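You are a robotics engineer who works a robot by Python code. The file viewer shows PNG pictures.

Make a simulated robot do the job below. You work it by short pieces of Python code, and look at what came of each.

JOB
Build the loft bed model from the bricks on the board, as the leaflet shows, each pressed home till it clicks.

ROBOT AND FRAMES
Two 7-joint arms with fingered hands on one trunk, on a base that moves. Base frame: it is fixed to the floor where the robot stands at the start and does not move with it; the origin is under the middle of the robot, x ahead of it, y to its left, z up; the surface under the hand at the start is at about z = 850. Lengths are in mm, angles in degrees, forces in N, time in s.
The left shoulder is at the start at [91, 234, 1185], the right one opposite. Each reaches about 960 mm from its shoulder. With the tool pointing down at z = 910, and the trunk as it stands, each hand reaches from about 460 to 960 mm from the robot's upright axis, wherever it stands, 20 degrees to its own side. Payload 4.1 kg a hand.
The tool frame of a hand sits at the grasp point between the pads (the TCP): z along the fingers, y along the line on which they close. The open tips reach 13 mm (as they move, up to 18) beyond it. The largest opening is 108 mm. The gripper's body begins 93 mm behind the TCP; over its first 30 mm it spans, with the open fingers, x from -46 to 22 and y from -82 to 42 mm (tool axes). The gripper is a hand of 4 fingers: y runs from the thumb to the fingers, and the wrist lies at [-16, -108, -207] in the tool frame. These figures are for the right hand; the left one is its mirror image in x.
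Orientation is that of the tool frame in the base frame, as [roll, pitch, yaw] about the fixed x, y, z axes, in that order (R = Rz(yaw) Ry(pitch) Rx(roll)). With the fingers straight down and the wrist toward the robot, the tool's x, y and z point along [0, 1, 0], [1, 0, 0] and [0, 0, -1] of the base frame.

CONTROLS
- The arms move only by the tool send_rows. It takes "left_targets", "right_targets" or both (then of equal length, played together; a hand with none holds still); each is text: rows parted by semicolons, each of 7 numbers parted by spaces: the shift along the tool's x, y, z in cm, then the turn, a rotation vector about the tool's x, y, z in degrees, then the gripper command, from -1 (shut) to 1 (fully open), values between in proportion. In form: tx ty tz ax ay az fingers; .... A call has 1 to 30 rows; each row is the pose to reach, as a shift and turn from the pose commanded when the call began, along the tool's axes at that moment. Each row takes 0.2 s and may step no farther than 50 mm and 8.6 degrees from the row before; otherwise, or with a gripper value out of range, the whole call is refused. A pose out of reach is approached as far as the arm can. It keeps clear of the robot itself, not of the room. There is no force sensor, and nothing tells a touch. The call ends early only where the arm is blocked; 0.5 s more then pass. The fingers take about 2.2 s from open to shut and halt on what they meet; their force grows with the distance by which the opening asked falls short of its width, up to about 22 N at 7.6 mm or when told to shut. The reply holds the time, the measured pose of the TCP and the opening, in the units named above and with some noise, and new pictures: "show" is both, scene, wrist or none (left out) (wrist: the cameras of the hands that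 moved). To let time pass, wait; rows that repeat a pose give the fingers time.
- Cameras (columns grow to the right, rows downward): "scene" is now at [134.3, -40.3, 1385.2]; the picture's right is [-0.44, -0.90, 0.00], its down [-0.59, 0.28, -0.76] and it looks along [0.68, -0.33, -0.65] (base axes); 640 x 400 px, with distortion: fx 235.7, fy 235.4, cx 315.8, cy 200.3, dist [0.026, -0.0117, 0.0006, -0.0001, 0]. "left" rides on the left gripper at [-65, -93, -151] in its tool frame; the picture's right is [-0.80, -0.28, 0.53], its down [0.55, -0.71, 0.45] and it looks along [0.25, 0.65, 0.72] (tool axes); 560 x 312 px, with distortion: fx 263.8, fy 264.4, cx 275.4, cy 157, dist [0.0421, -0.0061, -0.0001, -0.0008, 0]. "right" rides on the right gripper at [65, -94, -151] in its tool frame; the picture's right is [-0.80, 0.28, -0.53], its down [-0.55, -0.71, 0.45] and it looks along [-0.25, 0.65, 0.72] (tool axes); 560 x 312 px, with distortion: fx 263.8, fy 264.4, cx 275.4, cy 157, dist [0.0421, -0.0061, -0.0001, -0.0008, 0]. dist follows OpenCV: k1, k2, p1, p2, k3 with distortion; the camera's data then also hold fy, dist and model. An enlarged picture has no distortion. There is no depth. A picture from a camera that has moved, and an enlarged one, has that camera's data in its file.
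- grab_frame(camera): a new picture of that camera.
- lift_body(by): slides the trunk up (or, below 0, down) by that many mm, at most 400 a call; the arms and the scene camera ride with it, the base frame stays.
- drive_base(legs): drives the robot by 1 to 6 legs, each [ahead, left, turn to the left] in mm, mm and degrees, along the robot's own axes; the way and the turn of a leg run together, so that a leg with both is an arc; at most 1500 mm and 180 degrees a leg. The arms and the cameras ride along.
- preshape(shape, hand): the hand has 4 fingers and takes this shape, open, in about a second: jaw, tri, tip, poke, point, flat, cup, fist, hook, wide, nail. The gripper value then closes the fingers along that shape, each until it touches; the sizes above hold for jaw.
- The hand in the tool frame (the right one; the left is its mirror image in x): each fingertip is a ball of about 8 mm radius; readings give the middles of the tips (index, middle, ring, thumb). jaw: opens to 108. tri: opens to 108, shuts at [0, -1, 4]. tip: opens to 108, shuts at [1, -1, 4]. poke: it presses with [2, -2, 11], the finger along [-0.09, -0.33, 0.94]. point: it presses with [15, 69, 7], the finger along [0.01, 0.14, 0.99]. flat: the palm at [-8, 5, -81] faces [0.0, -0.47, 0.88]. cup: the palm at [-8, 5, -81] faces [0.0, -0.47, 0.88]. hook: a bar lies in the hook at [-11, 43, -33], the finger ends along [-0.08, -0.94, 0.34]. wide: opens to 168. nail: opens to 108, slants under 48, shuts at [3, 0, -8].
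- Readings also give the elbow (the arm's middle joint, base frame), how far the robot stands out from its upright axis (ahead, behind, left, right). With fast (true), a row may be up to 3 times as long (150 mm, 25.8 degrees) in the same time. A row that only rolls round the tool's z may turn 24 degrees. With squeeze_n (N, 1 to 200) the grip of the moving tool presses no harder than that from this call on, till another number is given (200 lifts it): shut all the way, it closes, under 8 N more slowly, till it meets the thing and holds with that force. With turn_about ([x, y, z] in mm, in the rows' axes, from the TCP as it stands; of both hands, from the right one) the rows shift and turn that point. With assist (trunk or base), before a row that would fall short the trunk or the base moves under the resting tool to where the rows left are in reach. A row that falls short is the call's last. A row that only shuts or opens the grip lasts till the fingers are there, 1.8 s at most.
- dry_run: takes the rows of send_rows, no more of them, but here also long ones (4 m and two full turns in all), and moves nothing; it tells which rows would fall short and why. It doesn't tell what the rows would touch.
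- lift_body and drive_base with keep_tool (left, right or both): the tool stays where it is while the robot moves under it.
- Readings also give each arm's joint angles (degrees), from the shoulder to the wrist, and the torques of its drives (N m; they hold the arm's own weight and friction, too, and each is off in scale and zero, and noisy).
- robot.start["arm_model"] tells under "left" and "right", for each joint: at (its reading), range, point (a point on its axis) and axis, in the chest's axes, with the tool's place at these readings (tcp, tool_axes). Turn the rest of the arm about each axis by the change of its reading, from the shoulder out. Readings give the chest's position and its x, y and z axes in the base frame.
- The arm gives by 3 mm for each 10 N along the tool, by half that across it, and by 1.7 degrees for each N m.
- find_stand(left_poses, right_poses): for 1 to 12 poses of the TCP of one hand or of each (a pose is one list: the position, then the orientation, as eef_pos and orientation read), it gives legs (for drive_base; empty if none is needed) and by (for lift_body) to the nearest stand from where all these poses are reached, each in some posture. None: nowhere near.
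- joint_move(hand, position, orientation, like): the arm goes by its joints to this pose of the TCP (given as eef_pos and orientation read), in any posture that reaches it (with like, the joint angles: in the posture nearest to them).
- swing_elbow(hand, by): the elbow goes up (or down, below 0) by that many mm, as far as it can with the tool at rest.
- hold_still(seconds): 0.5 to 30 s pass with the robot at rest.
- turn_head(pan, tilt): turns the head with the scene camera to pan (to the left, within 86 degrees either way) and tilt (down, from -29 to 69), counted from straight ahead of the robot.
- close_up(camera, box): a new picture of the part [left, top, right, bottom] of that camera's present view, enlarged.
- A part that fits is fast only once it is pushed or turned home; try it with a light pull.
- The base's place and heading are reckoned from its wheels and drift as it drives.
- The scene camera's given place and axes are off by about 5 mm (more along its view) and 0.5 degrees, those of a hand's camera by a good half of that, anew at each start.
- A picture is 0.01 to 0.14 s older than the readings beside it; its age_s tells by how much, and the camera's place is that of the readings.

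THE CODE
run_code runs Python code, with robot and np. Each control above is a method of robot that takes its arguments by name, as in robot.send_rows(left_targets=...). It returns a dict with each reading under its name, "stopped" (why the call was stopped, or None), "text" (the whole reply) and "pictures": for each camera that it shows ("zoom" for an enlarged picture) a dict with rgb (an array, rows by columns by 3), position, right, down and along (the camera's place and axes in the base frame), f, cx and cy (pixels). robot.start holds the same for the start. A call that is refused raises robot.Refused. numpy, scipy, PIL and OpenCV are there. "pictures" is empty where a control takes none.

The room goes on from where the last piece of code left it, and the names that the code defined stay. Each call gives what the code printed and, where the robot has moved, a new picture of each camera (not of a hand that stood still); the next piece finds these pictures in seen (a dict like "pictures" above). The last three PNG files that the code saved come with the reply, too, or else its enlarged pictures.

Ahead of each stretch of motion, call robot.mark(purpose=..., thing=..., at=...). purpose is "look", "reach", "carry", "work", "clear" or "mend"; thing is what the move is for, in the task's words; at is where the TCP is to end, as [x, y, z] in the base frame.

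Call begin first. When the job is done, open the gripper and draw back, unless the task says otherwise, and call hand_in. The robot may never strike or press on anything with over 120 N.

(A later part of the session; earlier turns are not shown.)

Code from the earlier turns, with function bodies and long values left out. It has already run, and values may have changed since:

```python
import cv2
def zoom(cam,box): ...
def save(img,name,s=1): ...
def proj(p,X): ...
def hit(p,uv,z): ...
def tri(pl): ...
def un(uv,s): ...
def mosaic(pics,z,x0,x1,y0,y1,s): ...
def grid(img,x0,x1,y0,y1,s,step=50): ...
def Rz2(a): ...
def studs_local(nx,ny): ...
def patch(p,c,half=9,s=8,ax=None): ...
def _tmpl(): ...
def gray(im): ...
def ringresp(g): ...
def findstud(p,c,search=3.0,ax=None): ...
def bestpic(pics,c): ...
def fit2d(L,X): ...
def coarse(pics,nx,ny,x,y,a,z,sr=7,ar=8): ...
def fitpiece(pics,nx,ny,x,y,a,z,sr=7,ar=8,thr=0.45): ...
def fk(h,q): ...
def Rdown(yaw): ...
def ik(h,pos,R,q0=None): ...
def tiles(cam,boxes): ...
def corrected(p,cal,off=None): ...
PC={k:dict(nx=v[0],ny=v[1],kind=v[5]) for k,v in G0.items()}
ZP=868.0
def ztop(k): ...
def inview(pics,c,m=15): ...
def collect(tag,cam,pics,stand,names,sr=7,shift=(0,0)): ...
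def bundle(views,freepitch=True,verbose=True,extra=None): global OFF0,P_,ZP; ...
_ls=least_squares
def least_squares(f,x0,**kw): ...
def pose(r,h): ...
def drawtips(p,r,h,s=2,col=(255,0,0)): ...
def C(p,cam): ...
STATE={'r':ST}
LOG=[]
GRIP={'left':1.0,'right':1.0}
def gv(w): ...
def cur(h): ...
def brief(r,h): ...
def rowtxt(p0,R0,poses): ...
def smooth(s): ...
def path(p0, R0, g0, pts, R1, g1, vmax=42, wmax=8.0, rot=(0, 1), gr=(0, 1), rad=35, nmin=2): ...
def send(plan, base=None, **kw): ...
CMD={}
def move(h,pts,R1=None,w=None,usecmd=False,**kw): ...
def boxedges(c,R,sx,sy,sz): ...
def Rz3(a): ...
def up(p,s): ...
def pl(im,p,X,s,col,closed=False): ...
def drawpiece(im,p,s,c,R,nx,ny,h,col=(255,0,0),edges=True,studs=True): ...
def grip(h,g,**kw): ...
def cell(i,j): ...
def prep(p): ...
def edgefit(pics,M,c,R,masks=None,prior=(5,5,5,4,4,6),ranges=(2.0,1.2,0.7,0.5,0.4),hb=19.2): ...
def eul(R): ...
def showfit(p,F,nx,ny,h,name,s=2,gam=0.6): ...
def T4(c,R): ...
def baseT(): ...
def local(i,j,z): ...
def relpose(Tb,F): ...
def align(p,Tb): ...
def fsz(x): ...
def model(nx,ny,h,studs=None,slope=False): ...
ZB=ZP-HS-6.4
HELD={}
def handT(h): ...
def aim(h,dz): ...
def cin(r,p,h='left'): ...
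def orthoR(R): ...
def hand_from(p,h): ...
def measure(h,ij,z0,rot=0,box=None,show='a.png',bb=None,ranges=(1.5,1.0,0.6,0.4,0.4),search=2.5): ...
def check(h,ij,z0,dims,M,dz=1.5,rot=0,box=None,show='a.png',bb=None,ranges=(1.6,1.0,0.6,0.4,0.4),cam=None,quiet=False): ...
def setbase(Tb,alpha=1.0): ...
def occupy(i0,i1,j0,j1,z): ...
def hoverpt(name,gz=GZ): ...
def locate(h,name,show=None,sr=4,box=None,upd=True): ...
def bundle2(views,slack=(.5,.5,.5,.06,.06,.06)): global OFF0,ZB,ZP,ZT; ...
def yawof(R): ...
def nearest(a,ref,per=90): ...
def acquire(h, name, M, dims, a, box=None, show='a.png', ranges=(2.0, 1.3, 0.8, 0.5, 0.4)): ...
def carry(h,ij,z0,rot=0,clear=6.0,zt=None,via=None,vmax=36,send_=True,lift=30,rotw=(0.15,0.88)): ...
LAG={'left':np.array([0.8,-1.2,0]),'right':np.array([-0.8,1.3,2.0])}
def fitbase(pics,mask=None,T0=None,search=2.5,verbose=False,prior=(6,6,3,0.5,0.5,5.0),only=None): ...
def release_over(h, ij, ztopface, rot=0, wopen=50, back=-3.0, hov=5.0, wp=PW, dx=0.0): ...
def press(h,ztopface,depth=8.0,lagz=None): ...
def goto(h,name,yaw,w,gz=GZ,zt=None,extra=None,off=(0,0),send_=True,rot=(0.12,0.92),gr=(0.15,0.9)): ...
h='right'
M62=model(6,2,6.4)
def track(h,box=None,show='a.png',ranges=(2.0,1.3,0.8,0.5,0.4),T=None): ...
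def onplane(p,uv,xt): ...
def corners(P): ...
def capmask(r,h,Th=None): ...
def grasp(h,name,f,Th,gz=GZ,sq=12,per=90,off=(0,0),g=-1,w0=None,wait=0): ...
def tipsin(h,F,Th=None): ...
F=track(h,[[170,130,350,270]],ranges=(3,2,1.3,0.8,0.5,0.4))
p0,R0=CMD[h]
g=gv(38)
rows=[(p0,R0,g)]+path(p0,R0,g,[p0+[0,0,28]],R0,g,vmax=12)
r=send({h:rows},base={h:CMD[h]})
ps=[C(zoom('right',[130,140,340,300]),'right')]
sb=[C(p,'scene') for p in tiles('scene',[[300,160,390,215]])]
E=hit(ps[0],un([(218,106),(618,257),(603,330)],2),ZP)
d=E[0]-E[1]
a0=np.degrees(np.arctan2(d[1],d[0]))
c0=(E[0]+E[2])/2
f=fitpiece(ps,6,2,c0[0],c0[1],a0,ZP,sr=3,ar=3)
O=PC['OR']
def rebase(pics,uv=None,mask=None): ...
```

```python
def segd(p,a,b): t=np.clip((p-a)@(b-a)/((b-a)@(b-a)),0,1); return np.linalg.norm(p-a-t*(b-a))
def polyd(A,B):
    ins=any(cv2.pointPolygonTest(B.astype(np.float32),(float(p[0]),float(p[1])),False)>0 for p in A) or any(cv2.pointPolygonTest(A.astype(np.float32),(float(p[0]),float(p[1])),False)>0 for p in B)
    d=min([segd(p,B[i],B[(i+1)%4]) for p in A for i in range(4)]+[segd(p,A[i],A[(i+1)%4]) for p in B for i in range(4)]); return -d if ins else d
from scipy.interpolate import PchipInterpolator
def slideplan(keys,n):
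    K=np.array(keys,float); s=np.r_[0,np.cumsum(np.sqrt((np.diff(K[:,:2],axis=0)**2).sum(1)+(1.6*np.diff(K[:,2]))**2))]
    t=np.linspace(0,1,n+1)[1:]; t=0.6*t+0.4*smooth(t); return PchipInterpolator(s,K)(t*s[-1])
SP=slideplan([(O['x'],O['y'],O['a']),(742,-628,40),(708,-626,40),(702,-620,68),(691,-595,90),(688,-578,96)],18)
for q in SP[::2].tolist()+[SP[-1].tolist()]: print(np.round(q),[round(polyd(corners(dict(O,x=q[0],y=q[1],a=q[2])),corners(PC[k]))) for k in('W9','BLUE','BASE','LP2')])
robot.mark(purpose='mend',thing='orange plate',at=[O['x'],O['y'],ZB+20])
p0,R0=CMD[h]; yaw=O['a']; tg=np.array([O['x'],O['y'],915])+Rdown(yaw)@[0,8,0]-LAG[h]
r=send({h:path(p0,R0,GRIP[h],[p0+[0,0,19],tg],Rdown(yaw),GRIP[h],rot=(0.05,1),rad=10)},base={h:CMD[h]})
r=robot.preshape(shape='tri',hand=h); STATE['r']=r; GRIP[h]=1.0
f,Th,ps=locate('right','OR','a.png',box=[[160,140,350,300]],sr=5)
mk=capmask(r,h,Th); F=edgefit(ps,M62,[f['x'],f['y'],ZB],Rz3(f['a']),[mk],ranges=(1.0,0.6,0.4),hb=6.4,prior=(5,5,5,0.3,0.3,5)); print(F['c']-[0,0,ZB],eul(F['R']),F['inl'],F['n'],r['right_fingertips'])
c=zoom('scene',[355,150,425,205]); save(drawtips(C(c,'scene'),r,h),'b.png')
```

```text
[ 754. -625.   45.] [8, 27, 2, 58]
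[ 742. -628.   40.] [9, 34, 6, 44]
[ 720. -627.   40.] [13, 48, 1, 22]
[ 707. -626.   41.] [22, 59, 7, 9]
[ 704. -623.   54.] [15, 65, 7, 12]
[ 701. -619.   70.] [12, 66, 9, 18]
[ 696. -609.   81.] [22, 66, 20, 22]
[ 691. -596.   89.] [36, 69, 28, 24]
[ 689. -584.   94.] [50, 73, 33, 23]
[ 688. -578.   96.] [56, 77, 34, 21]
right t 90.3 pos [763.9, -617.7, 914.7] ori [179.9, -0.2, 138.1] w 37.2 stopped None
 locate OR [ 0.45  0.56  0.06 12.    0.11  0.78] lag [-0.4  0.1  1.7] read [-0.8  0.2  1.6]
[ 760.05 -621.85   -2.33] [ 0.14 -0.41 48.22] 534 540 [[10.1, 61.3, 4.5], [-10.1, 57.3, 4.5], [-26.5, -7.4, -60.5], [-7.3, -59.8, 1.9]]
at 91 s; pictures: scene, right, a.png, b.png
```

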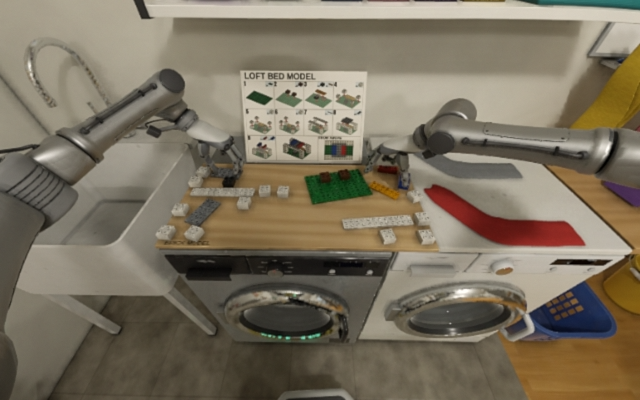

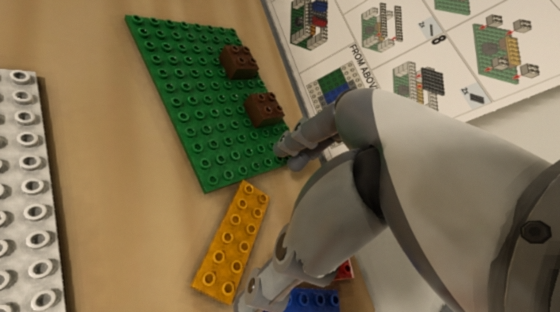

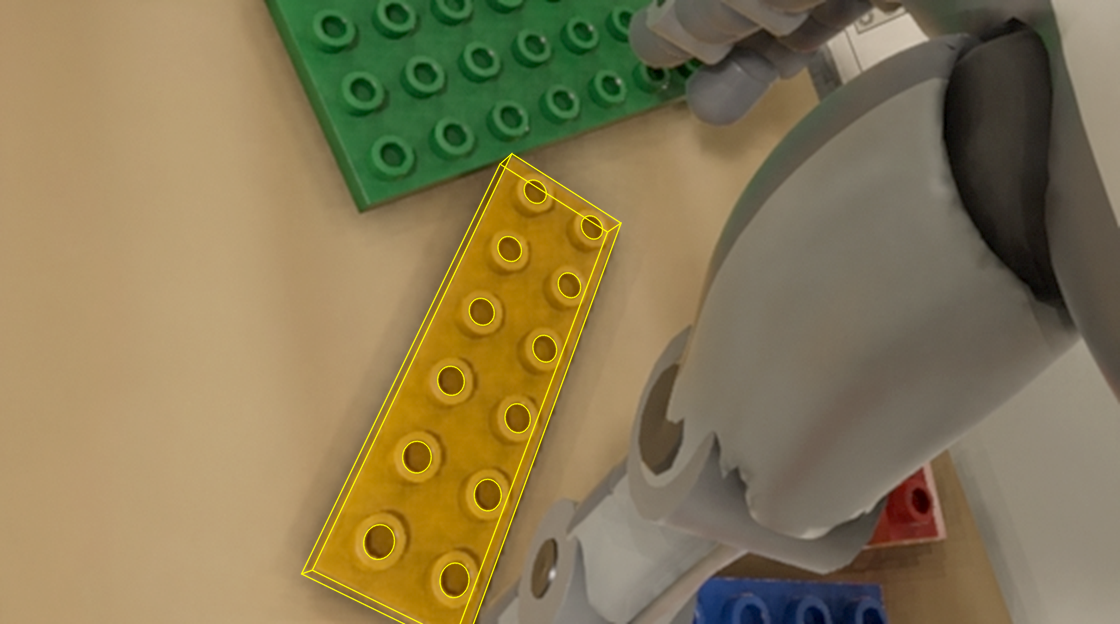

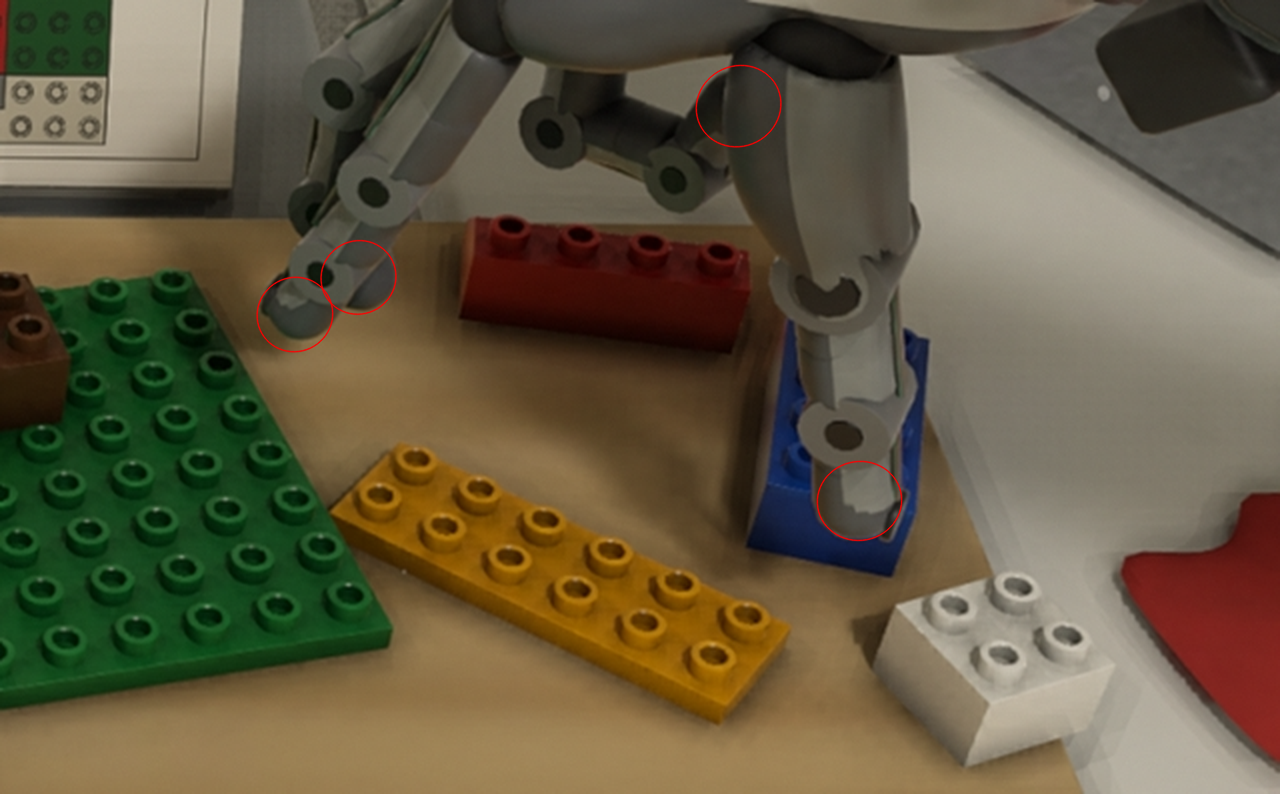

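```python
def fitz(f):
    L=studs_local(f['nx'],f['ny'])
    def res(x):
        out=[]
        for k,X,sc,uv,p in f['obs']:
            W=np.r_[x[:2]+Rz2(x[3])@L[k],x[2]]; out.append((proj(p,W)[0]-uv)*((W-p['position'])@p['along'])/p['f'])
        return np.r_[np.concatenate(out)/0.04,(x[2]-f['z'])/2]
    s=_ls(res,[f['x'],f['y'],f['z'],f['a']],loss='soft_l1'); x=s.x
    return dict(f,x=x[0],y=x[1],a=x[3],dz=x[2]-f['z'])
f3=fitz(f); print({k:round(float(v),2) for k,v in f3.items() if k!='obs'})
p0,R0=CMD[h]; lag=Th[:3,3]-p0; dR=Th[:3,:3].T@R0
def handat(q,z,off): R=Rdown(q[2]); return np.array([q[0],q[1],z])+R@np.r_[off,0]-lag,R@dR
zt=ZB+f3['dz']+6.4+13.3; q0=(f3['x'],f3['y'],f3['a']); p1,R1=handat(q0,zt,(0,8))
g=gv(2); robot.mark(purpose='mend',thing='orange plate',at=[688,-578,zt])
rows=[(p0+(p1+[0,0,22]-p0)*t,R1,1+(g-1)*t) for t in np.linspace(0,1,10)[1:]]+[(p1+[0,0,z],R1,g) for z in(15,8,3,0,0)]
r=send({h:rows},base={h:CMD[h]},squeeze_n=200); print(r['right_fingertips'])
ps=[C(zoom('right',[160,130,350,290]),'right')]; Th=hand_from(ps[0],h); mk=capmask(r,h,Th)
F=edgefit(ps,M62,[f3['x'],f3['y'],ZB+f3['dz']],Rz3(f['a']),[mk],ranges=(2,1.0,0.6,0.4),hb=6.4); print((np.linalg.inv(Th)@np.r_[F['c'],1]),eul(F['R']),F['inl'],F['n'],Th[:3,3]-CMD[h][0]-lag); showfit(ps[0],F,6,2,6.4,'a.png')
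```

```text
{'x': 759.15, 'y': -622.03, 'a': 47.97, 'z': 871.56, 'n': 12.0, 'rms': 0.11, 'nx': 6.0, 'ny': 2.0, 'sc': 0.78, 'dz': -0.76}
right t 94.5 pos [765.4, -614.2, 881.3] ori [-179.7, -0.1, 138.0] w 0.0 stopped None
[[10.9, 1.0, 3.2], [-11.3, -8.7, -2.7], [-26.4, -7.0, -64.3], [5.6, 12.2, -4.2]]
[-4.23 -1.64 26.4   1.  ] [-3.72 -8.7  50.55] 101 155 [-0.52  1.08  0.  ]
at 95 s; pictures: scene, right, a.png
```

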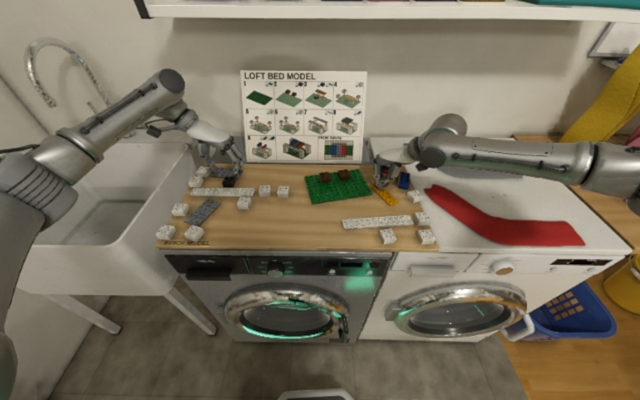

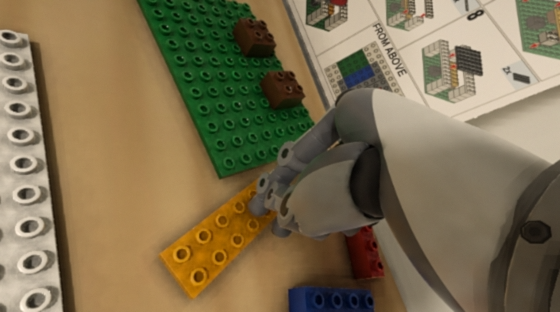

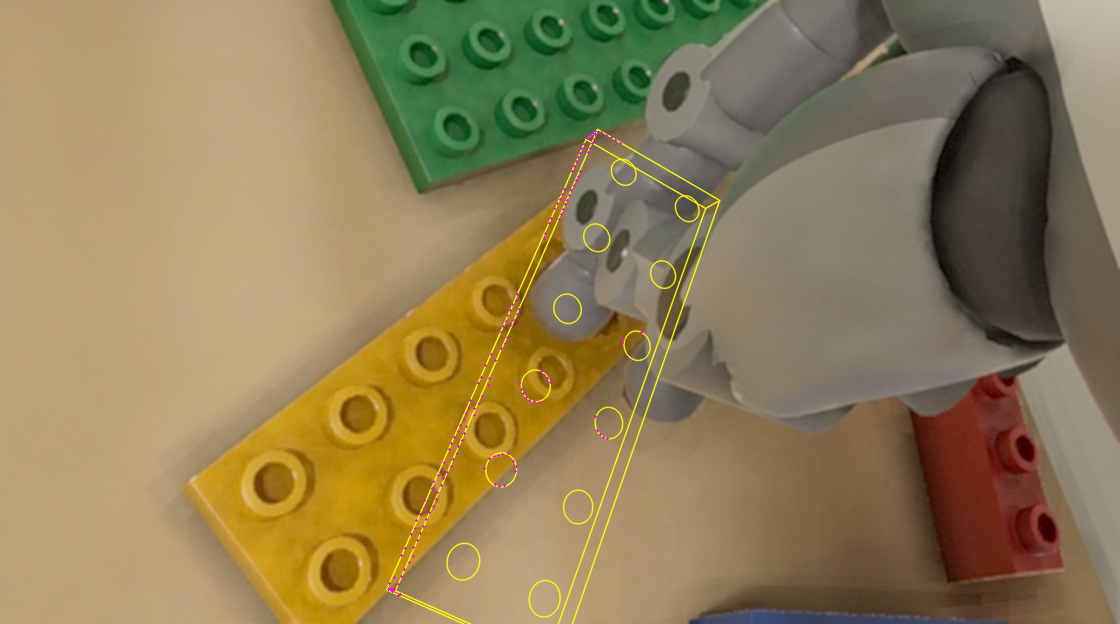

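```python
p0,R0=CMD[h]; g0=GRIP[h]
rows=[(p0+[0,0,z],R0,g0) for z in(3,9,16)]+[(p0+[0,0,22],R0,gv(14)),(p0+[0,0,24],R0,gv(14)),(p0+[0,0,24],R0,gv(14)),(p0+[0,0,24],R0,gv(7)),(p0+[0,0,24],R0,gv(7))]
r=send({h:rows},base={h:CMD[h]},squeeze_n=10); print(r['right_fingertips'])
ps=[C(zoom('right',[130,150,330,310]),'right')]; Th=hand_from(ps[0],h); save(ps[0]['rgb'],'a.png',2)
c=zoom('scene',[355,160,425,215]); cc=C(c,'scene'); save(drawtips(cc,r,h),'b.png')
```

```text
right t 96.5 pos [764.6, -614.5, 903.1] ori [-179.7, -0.1, 138.0] w 5.5 stopped None
[[8.4, -3.1, -1.0], [-9.6, 11.8, 4.2], [-25.9, -7.8, -59.4], [5.5, 10.1, -4.0]]
at 97 s; pictures: scene, right, a.png, b.png
```

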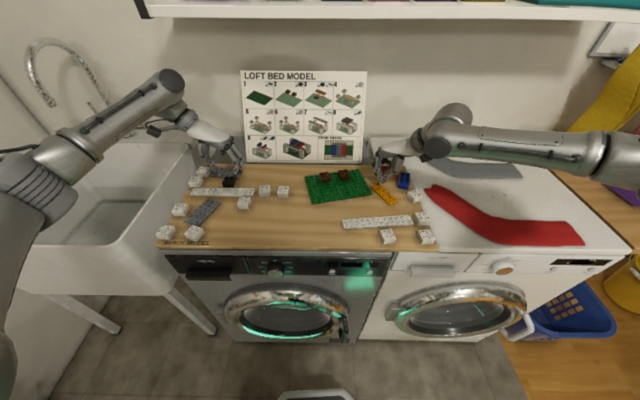

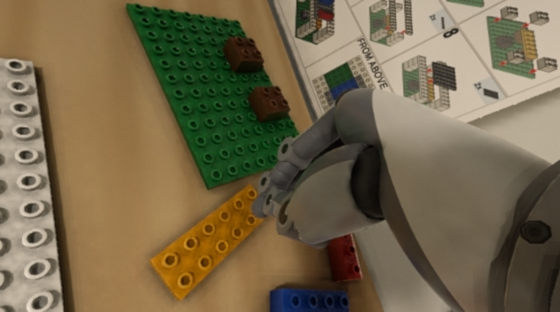

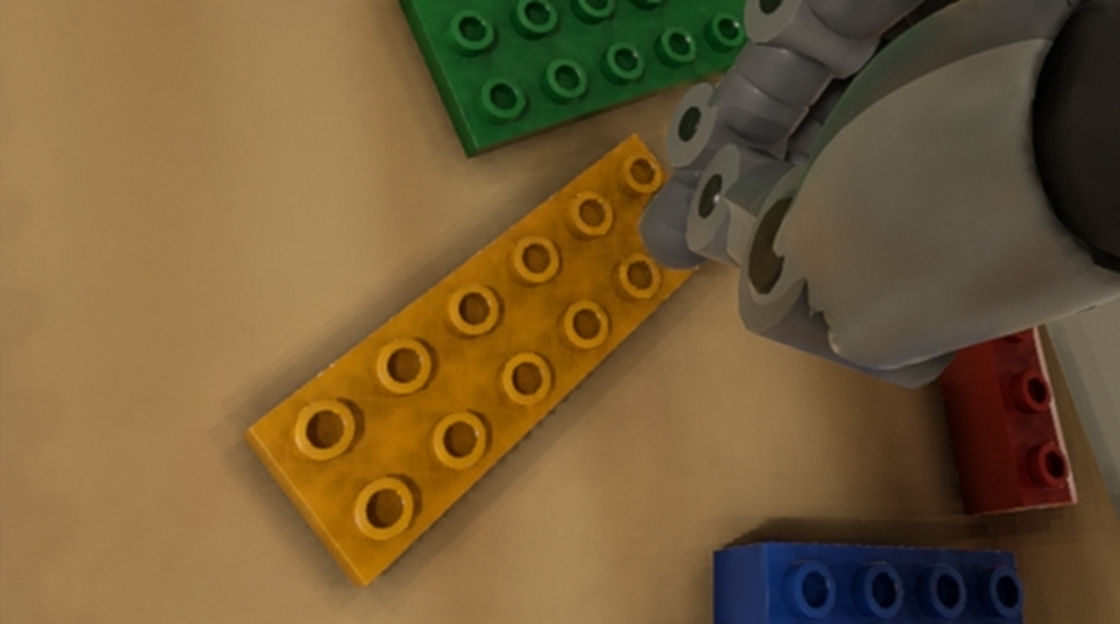

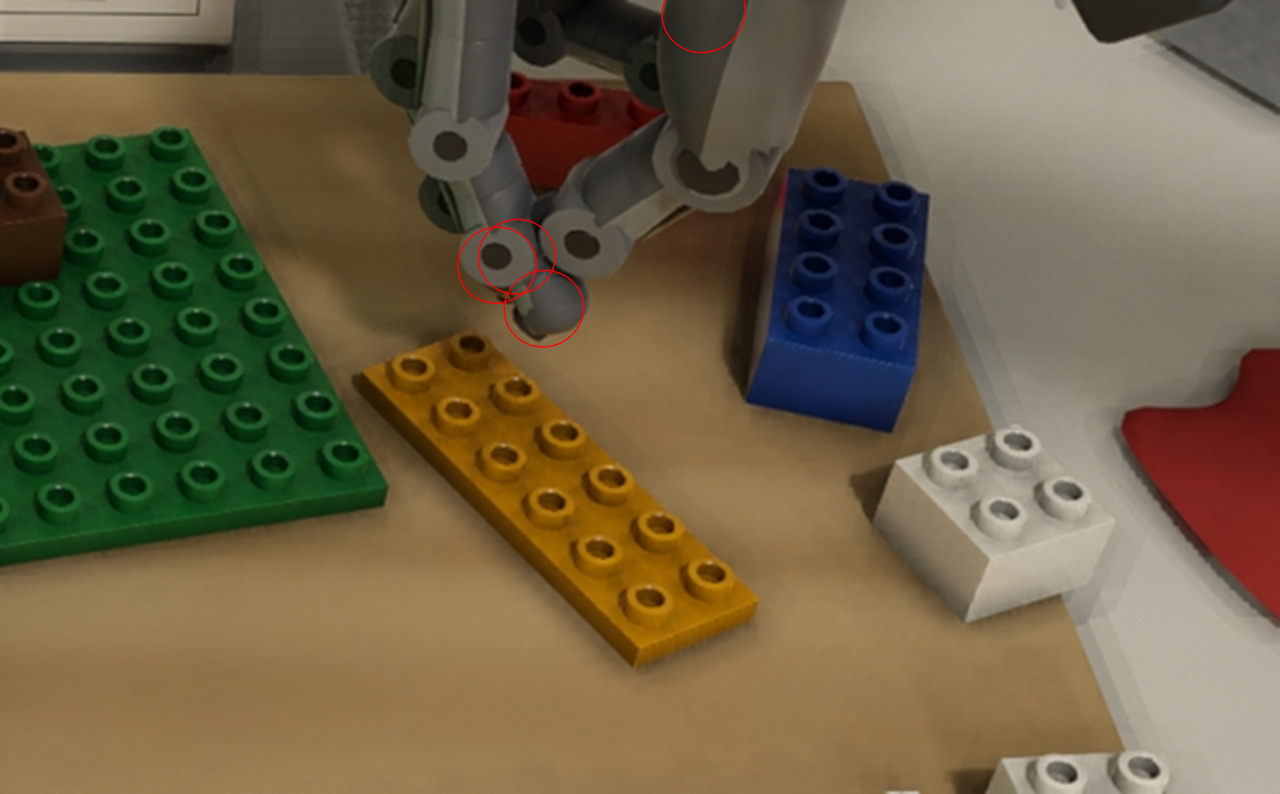

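```python
r=grip(h,gv(60),squeeze_n=200); print(r['right_fingertips'])
ps=[C(zoom('right',[130,150,330,310]),'right')]; Th=hand_from(ps[0],h); save(ps[0]['rgb'],'a.png',2)
```

```text
right t 102.0 pos [764.6, -614.5, 903.1] ori [-179.7, -0.1, 138.0] w 28.0 stopped None
[[7.1, -3.2, -5.4], [-10.2, 38.0, 3.1], [-25.9, -7.8, -59.4], [5.0, 7.1, -7.0]]
at 103 s; pictures: scene, right, a.png
```

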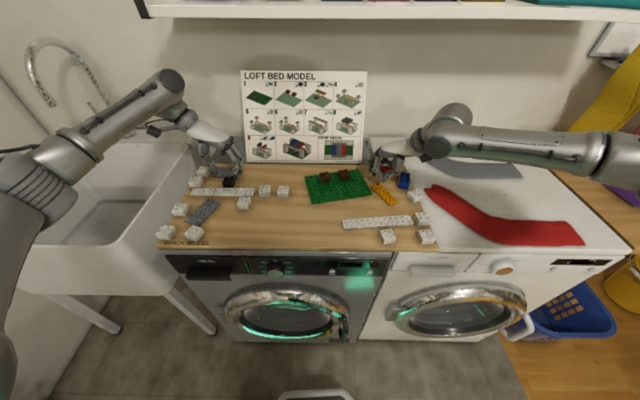

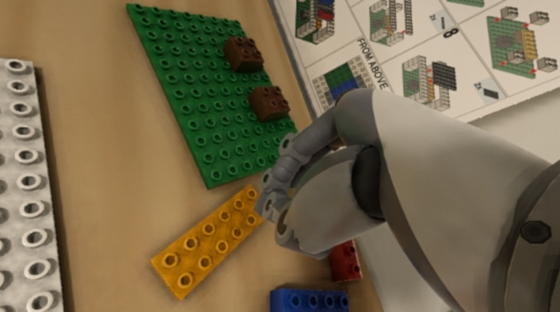

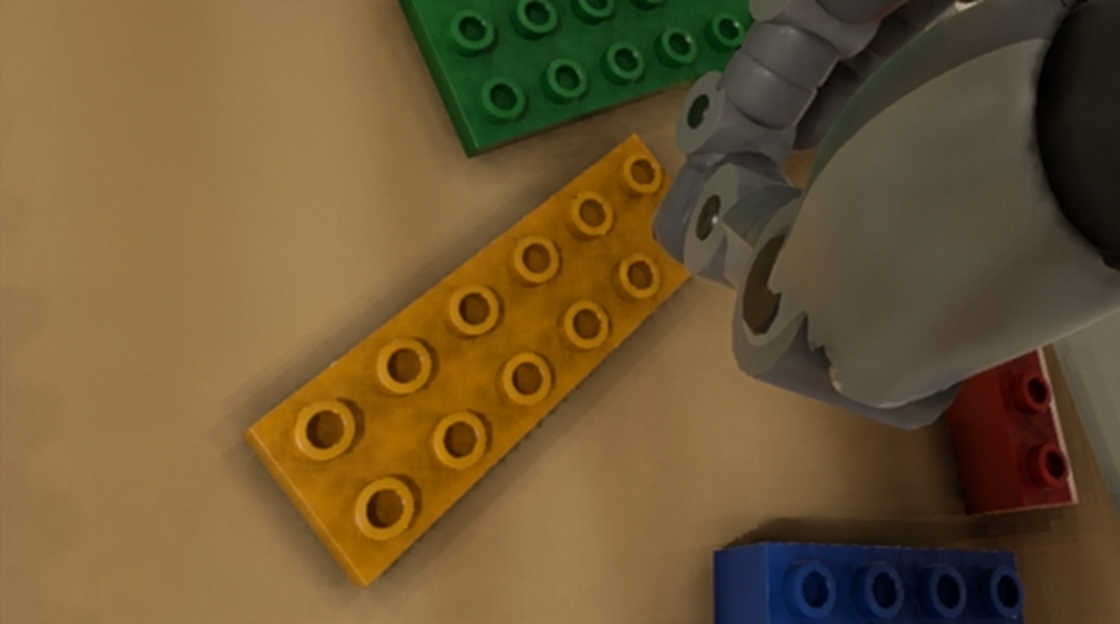

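```python
c=zoom('scene',[368,168,398,190]); save((255*(c['rgb']/255.)**0.7).astype(np.uint8),'a.png',1.6)
r=robot.preshape(shape='wide',hand=h); STATE['r']=r; GRIP[h]=1.0; print(r['right_fingertips'],r['right_grip_width'],r['stopped'],r['clock'])
c=zoom('scene',[355,155,415,200]); save((255*(c['rgb']/255.)**0.7).astype(np.uint8),'b.png',1.6)
```

```text
[[7.7, -0.4, -2.8], [-9.2, 90.6, -18.0], [-29.3, 84.6, -18.4], [5.3, 9.9, -5.8]] 53.8 None 106.5
at 107 s; pictures: scene, right, a.png, b.png
```

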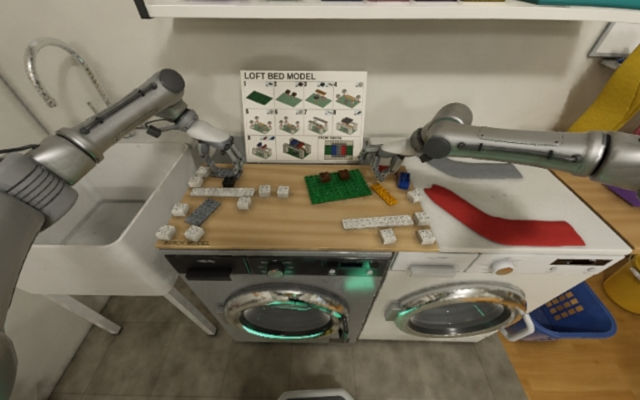

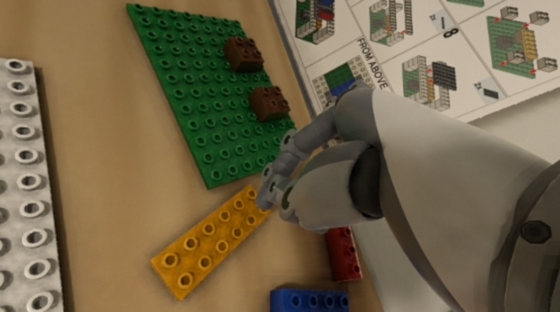

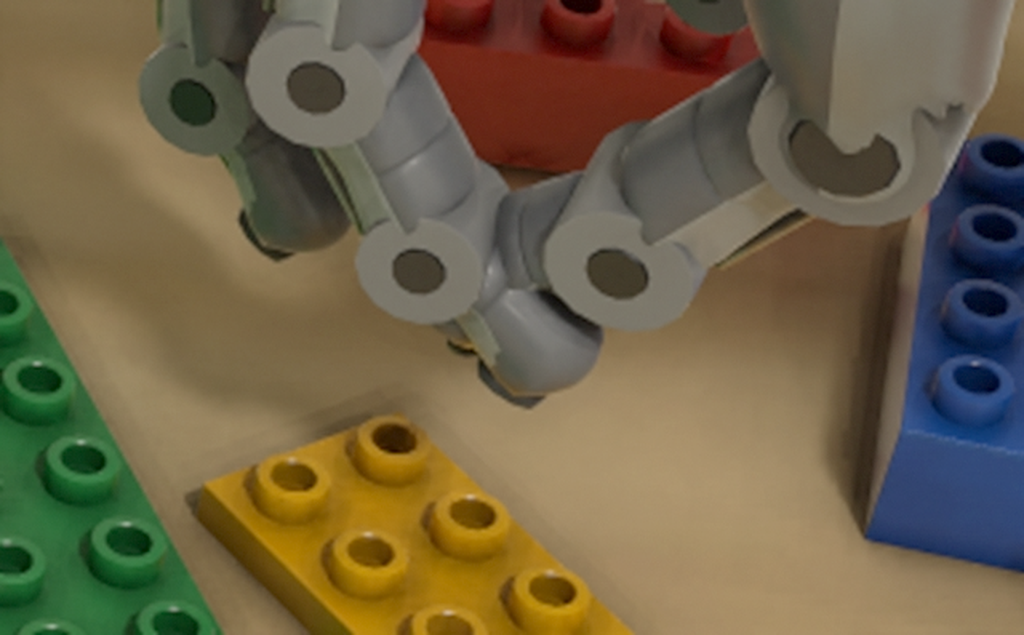

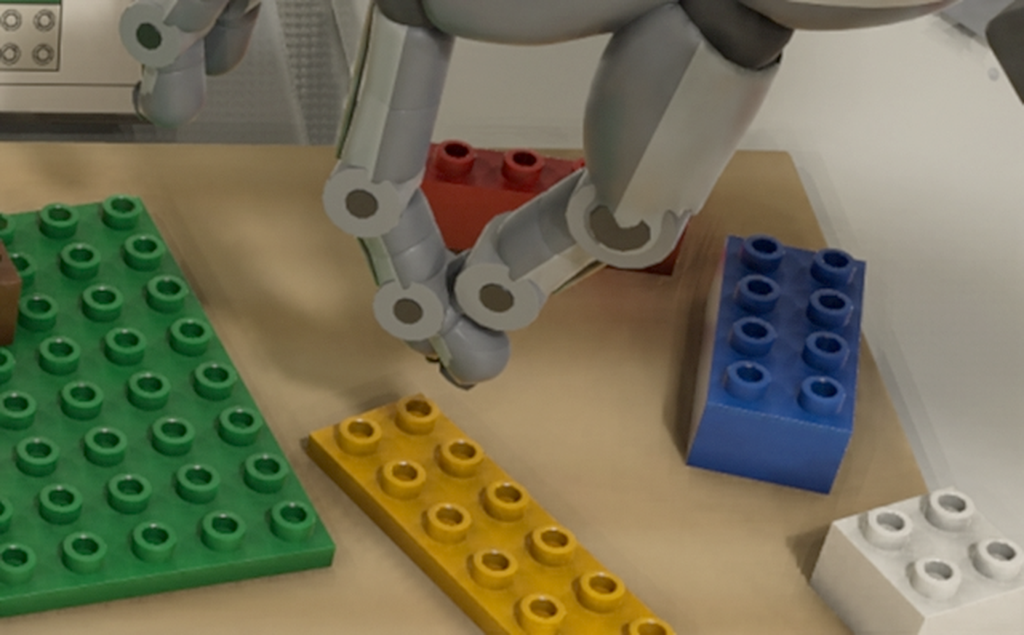

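```python
r=robot.preshape(shape='fist',hand=h); STATE['r']=r; GRIP[h]=1.0; print(r['right_fingertips'],r['right_grip_width'],r['stopped'],r['clock'])
c=zoom('scene',[355,150,415,195]); save((255*(c['rgb']/255.)**0.7).astype(np.uint8),'b.png',1.6)
```

```text
[[10.6, 5.3, -18.9], [-9.8, -7.8, -55.3], [-26.9, -10.4, -64.6], [8.8, 25.7, -21.2]] 0.0 None 110.9
at 111 s; pictures: scene, right, b.png
```

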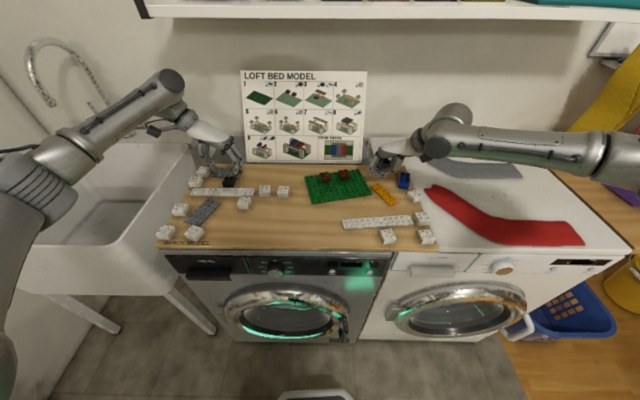

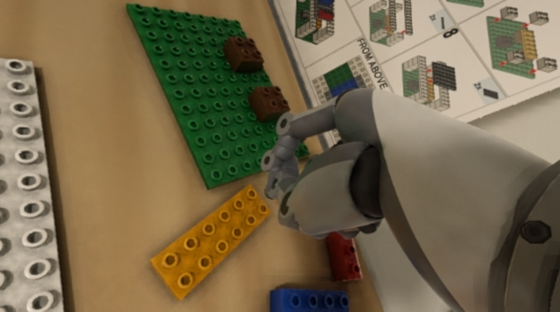

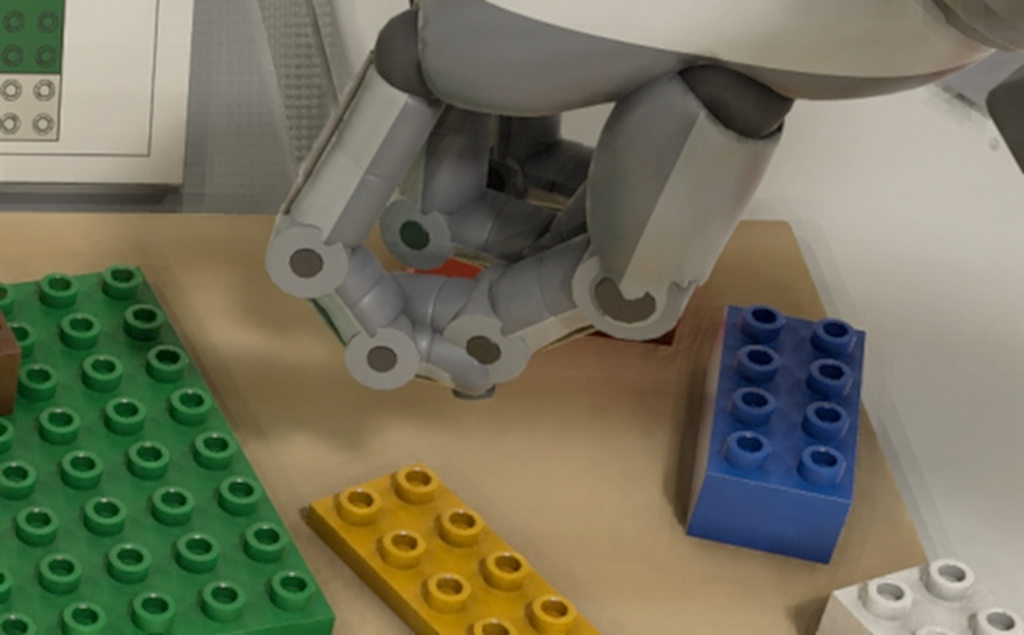

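```python
r=robot.preshape(shape='poke',hand=h); STATE['r']=r; GRIP[h]=1.0; print(r['right_fingertips'],r['right_grip_width'],r['stopped'],r['clock'])
c=zoom('scene',[355,150,415,195]); save((255*(c['rgb']/255.)**0.7).astype(np.uint8),'b.png',1.6)
```

```text
[[1.8, 5.9, 5.5], [-9.7, -4.8, -45.7], [-26.8, -8.0, -56.2], [7.0, 0.4, -42.6]] 0.0 None 112.5
at 112 s; pictures: scene, b.png
```

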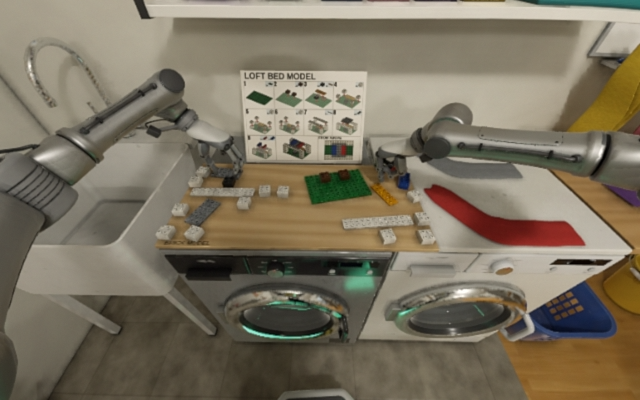

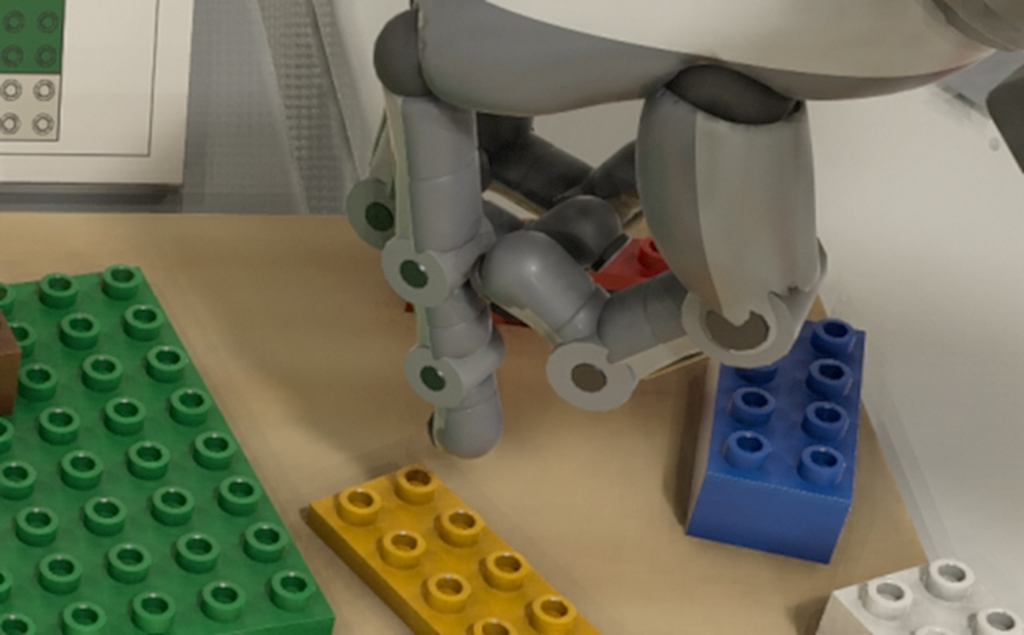

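```python
r=robot.preshape(shape='tri',hand=h); STATE['r']=r; GRIP[h]=1.0; print(r['right_fingertips'],r['right_grip_width'],r['stopped'],r['clock'])
ps=[C(zoom('right',[130,150,330,310]),'right')]; Th=hand_from(ps[0],h)
E=hit(ps[0],un([(642,174),(324,429),(383,508)],2),ZP); d=E[0]-E[1]; a0=np.degrees(np.arctan2(d[1],d[0])); c0=(E[0]+E[2])/2
f=fitz(fitpiece(ps,6,2,c0[0],c0[1],a0,ZP,sr=3,ar=3)); print({k:round(float(v),2) for k,v in f.items() if k!='obs'})
PC['OR'].update(x=f['x'],y=f['y'],a=f['a']); O=PC['OR']
sb=[C(p,'scene') for p in tiles('scene',[[300,160,390,215],[375,175,435,215]])]; rebase(sb)
g9=fitpiece(sb,2,2,PC['W9']['x'],PC['W9']['y']-4,PC['W9']['a']+10,ZP+12.8,sr=6,ar=12); print({k:round(float(v),2) for k,v in g9.items() if k!='obs'}); PC['W9'].update(x=g9['x'],y=g9['y'],a=g9['a'])
SP=slideplan([(O['x'],O['y'],O['a']),(O['x']-12,O['y']-9,O['a']+2),(709,-627,38),(702,-620,68),(691,-595,90),(688,-578,96)],16)
for q in SP[::2].tolist()+[SP[-1].tolist()]: print(np.round(q),[round(polyd(corners(dict(O,x=q[0],y=q[1],a=q[2])),corners(PC[k]))) for k in('W9','BLUE','BASE','LP2')])
```

```text
[[8.5, 56.5, 4.9], [-8.9, 57.5, 3.5], [-26.6, -7.4, -59.3], [-6.7, -58.9, 2.8]] 103.5 None 113.4
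{'x': 741.12, 'y': -615.42, 'a': 24.31, 'z': 871.56, 'n': 12.0, 'rms': 0.04, 'nx': 6.0, 'ny': 2.0, 'sc': 0.77, 'dz': 0.21}
 base n 82 med 0.019 shift [-0.  0.  0.  0. -0.  0.]
  base moved [-0.5  1.   0.2] [ 0.02 -0.03 -0.3 ]
base 788.5 -476.8 9.8
{'x': 721.8, 'y': -705.17, 'a': 18.67, 'z': 884.36, 'n': 4.0, 'rms': 0.03, 'nx': 2.0, 'ny': 2.0, 'sc': 0.64}
[ 736. -620.   25.] [39, 43, 9, 36]
[ 722. -626.   29.] [35, 45, 9, 22]
[ 709. -627.   38.] [33, 55, 6, 10]
[ 705. -625.   52.] [26, 63, 8, 12]
[ 702. -620.   67.] [24, 66, 6, 17]
[ 697. -611.   79.] [31, 66, 17, 21]
[ 692. -598.   89.] [45, 68, 27, 24]
[ 689. -584.   94.] [59, 73, 32, 23]
[ 688. -578.   96.] [65, 77, 33, 21]
at 113 s; pictures: scene, right, 278_zoom.png, 279_zoom.png, 280_zoom.png
```

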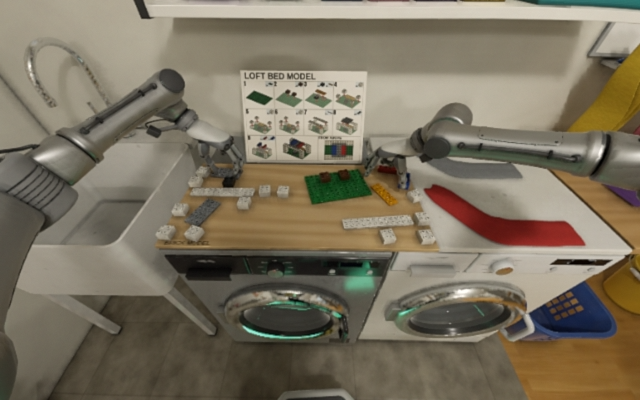

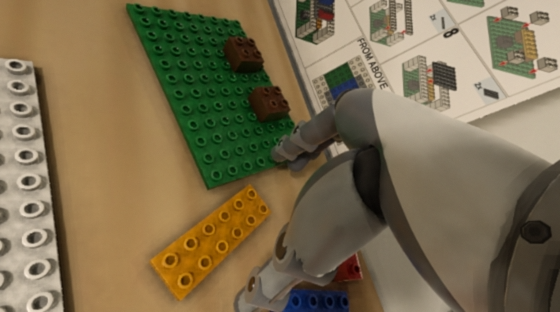

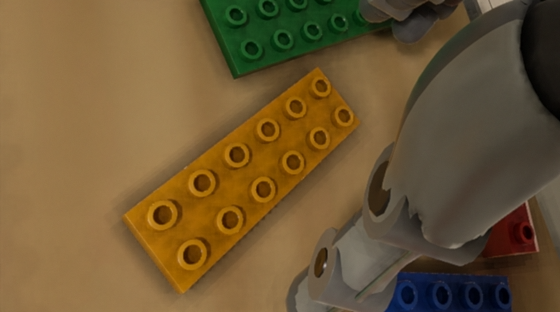

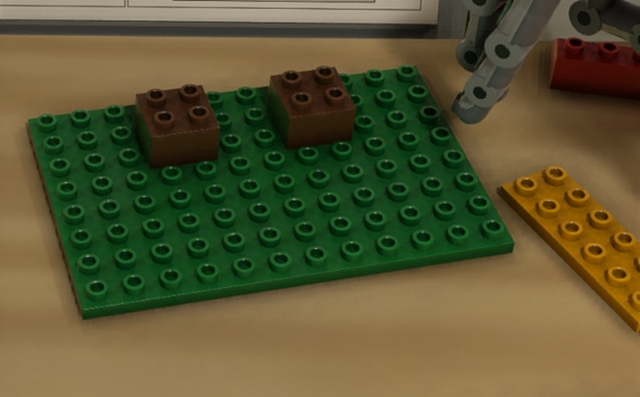

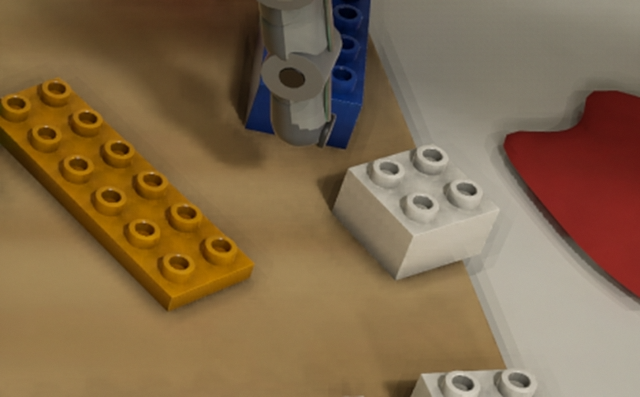

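```python
p0,R0=CMD[h]; lag=Th[:3,3]-p0; dR=Th[:3,:3].T@R0
zt=ZB+f['dz']*0.5+6.4+13.2; q0=(f['x'],f['y'],f['a']); p1,R1=handat(q0,zt,(0,0))
g=gv(16); robot.mark(purpose='mend',thing='orange plate',at=[688,-578,zt])
rows=path(p0,R0,1.0,[p1+[0,0,20]],R1,g,nmin=10)+[(p1+[0,0,z],R1,g) for z in(17,12,7,3,0,0)]
r=send({h:rows},base={h:CMD[h]},squeeze_n=8); print(r['right_fingertips'])
ps=[C(zoom('right',[150,130,350,300]),'right')]; Th=hand_from(ps[0],h); mk=capmask(r,h,Th)
F=edgefit(ps,M62,[f['x'],f['y'],ZB],Rz3(f['a']),[mk],ranges=(2,1.0,0.6,0.4),hb=6.4); print((np.linalg.inv(Th)@np.r_[F['c'],1]),eul(F['R']),F['inl'],F['n'],Th[:3,3]-CMD[h][0]-lag); showfit(ps[0],F,6,2,6.4,'a.png')
print(r['right_joint torques'],LOG[-2]['right_joint torques'])
c=zoom('scene',[365,175,405,205]); save((255*(c['rgb']/255.)**0.7).astype(np.uint8),'b.png',1.6)
```

```text
right t 116.7 pos [741.6, -615.8, 881.7] ori [179.9, 0.1, 114.5] w 16.1 stopped None
[[8.7, 14.9, 4.5], [-10.3, 14.8, 4.4], [-27.4, -7.0, -59.3], [-0.3, -15.4, 3.5]]
[-1.02  1.   22.12  1.  ] [ 0.68 -0.25 24.2 ] 329 343 [0.79 0.4  1.81]
[18.93, 7.89, 8.84, 1.89, -0.75, 0.36, 0.02] [23.18, 7.93, 10.94, 0.98, -0.89, 0.95, 0.06]
at 117 s; pictures: scene, right, a.png, b.png
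```

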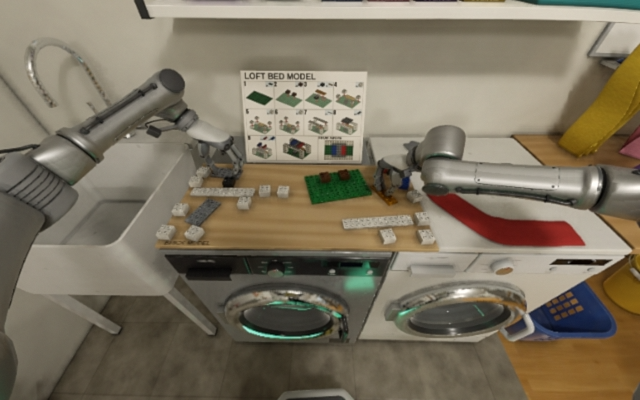

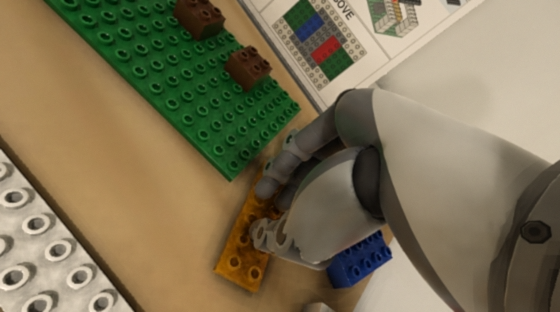

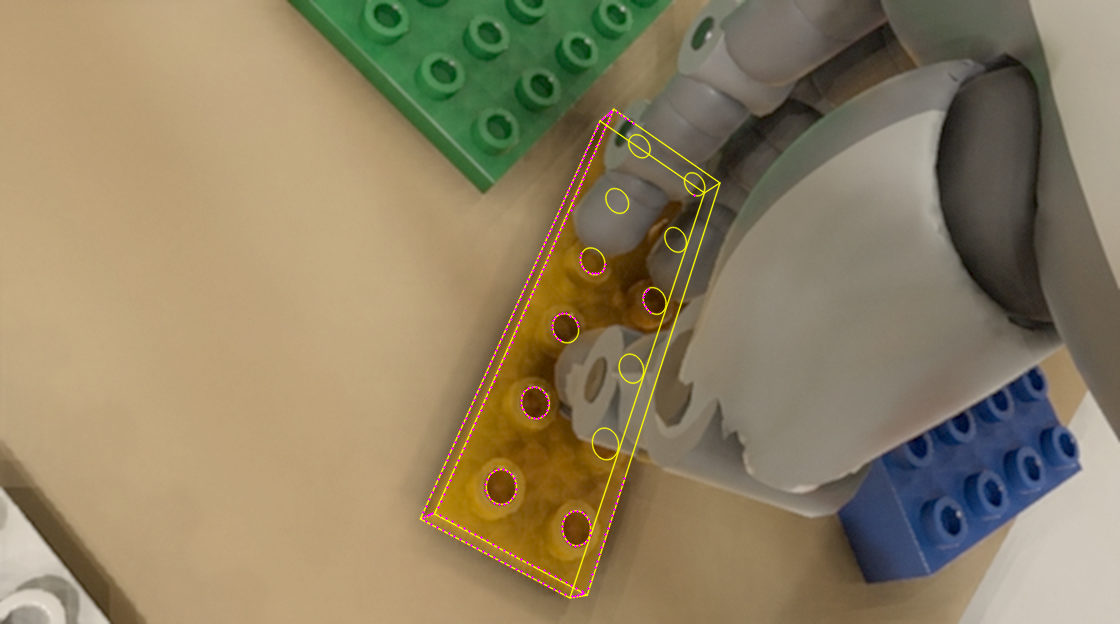

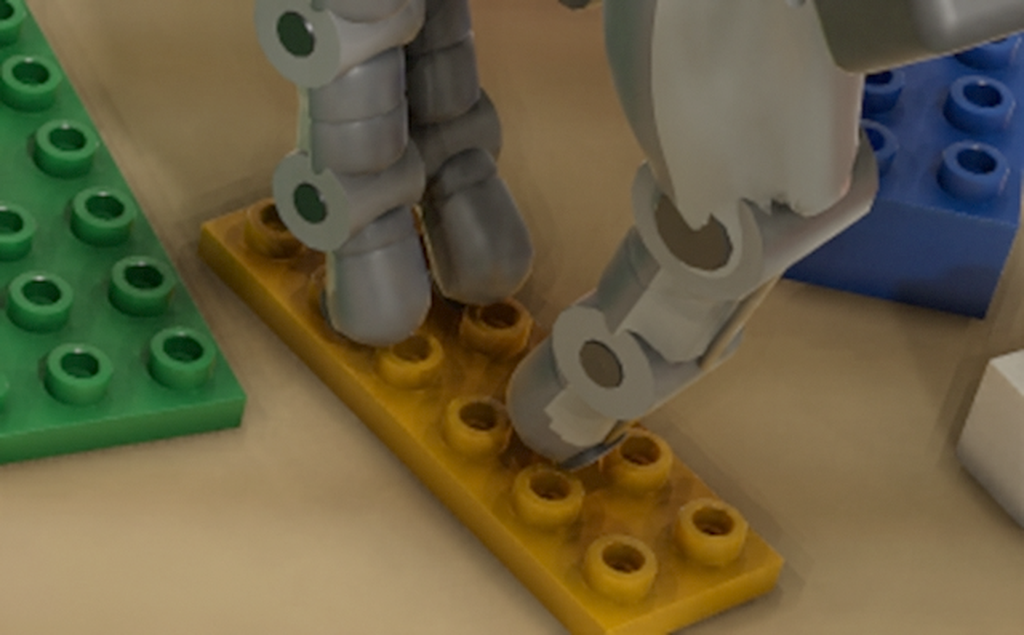

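```python
SP=slideplan([(O['x'],O['y'],O['a']),(O['x']-12,O['y']-9,O['a']+2),(709,-627,38),(702,-620,68),(691,-595,90),(688,-578,96)],18)
rows=[handat(q,zt+0.3,(0,0))+(g,) for q in SP]
HELD[h]=dict(T=np.linalg.inv(Th)@T4(F['c'],F['R']),M=M62,dims=(6,2,6.4))
r=send({h:rows[:7]},base={h:CMD[h]}); print(r['right_fingertips'],SP[6])
F=track(h,[[150,130,350,300]],ranges=(3,2,1.3,0.8,0.5,0.4))
```

```text
right t 118.7 pos [705.5, -627.6, 879.8] ori [179.9, -0.2, 136.1] w 16.1 stopped None
[[8.9, 15.5, 4.9], [-10.3, 16.6, 3.3], [-27.4, -7.0, -59.3], [-0.3, -15.4, 3.5]] [ 706.24 -626.22   46.24]
 over board -2.69 eul [-4.   0.2 43.1] inhand [-3.7  1.6 23.6] inl 139 / 194 lag [0.1 0.2 3.1]
at 119 s; pictures: scene, right, a.png
```

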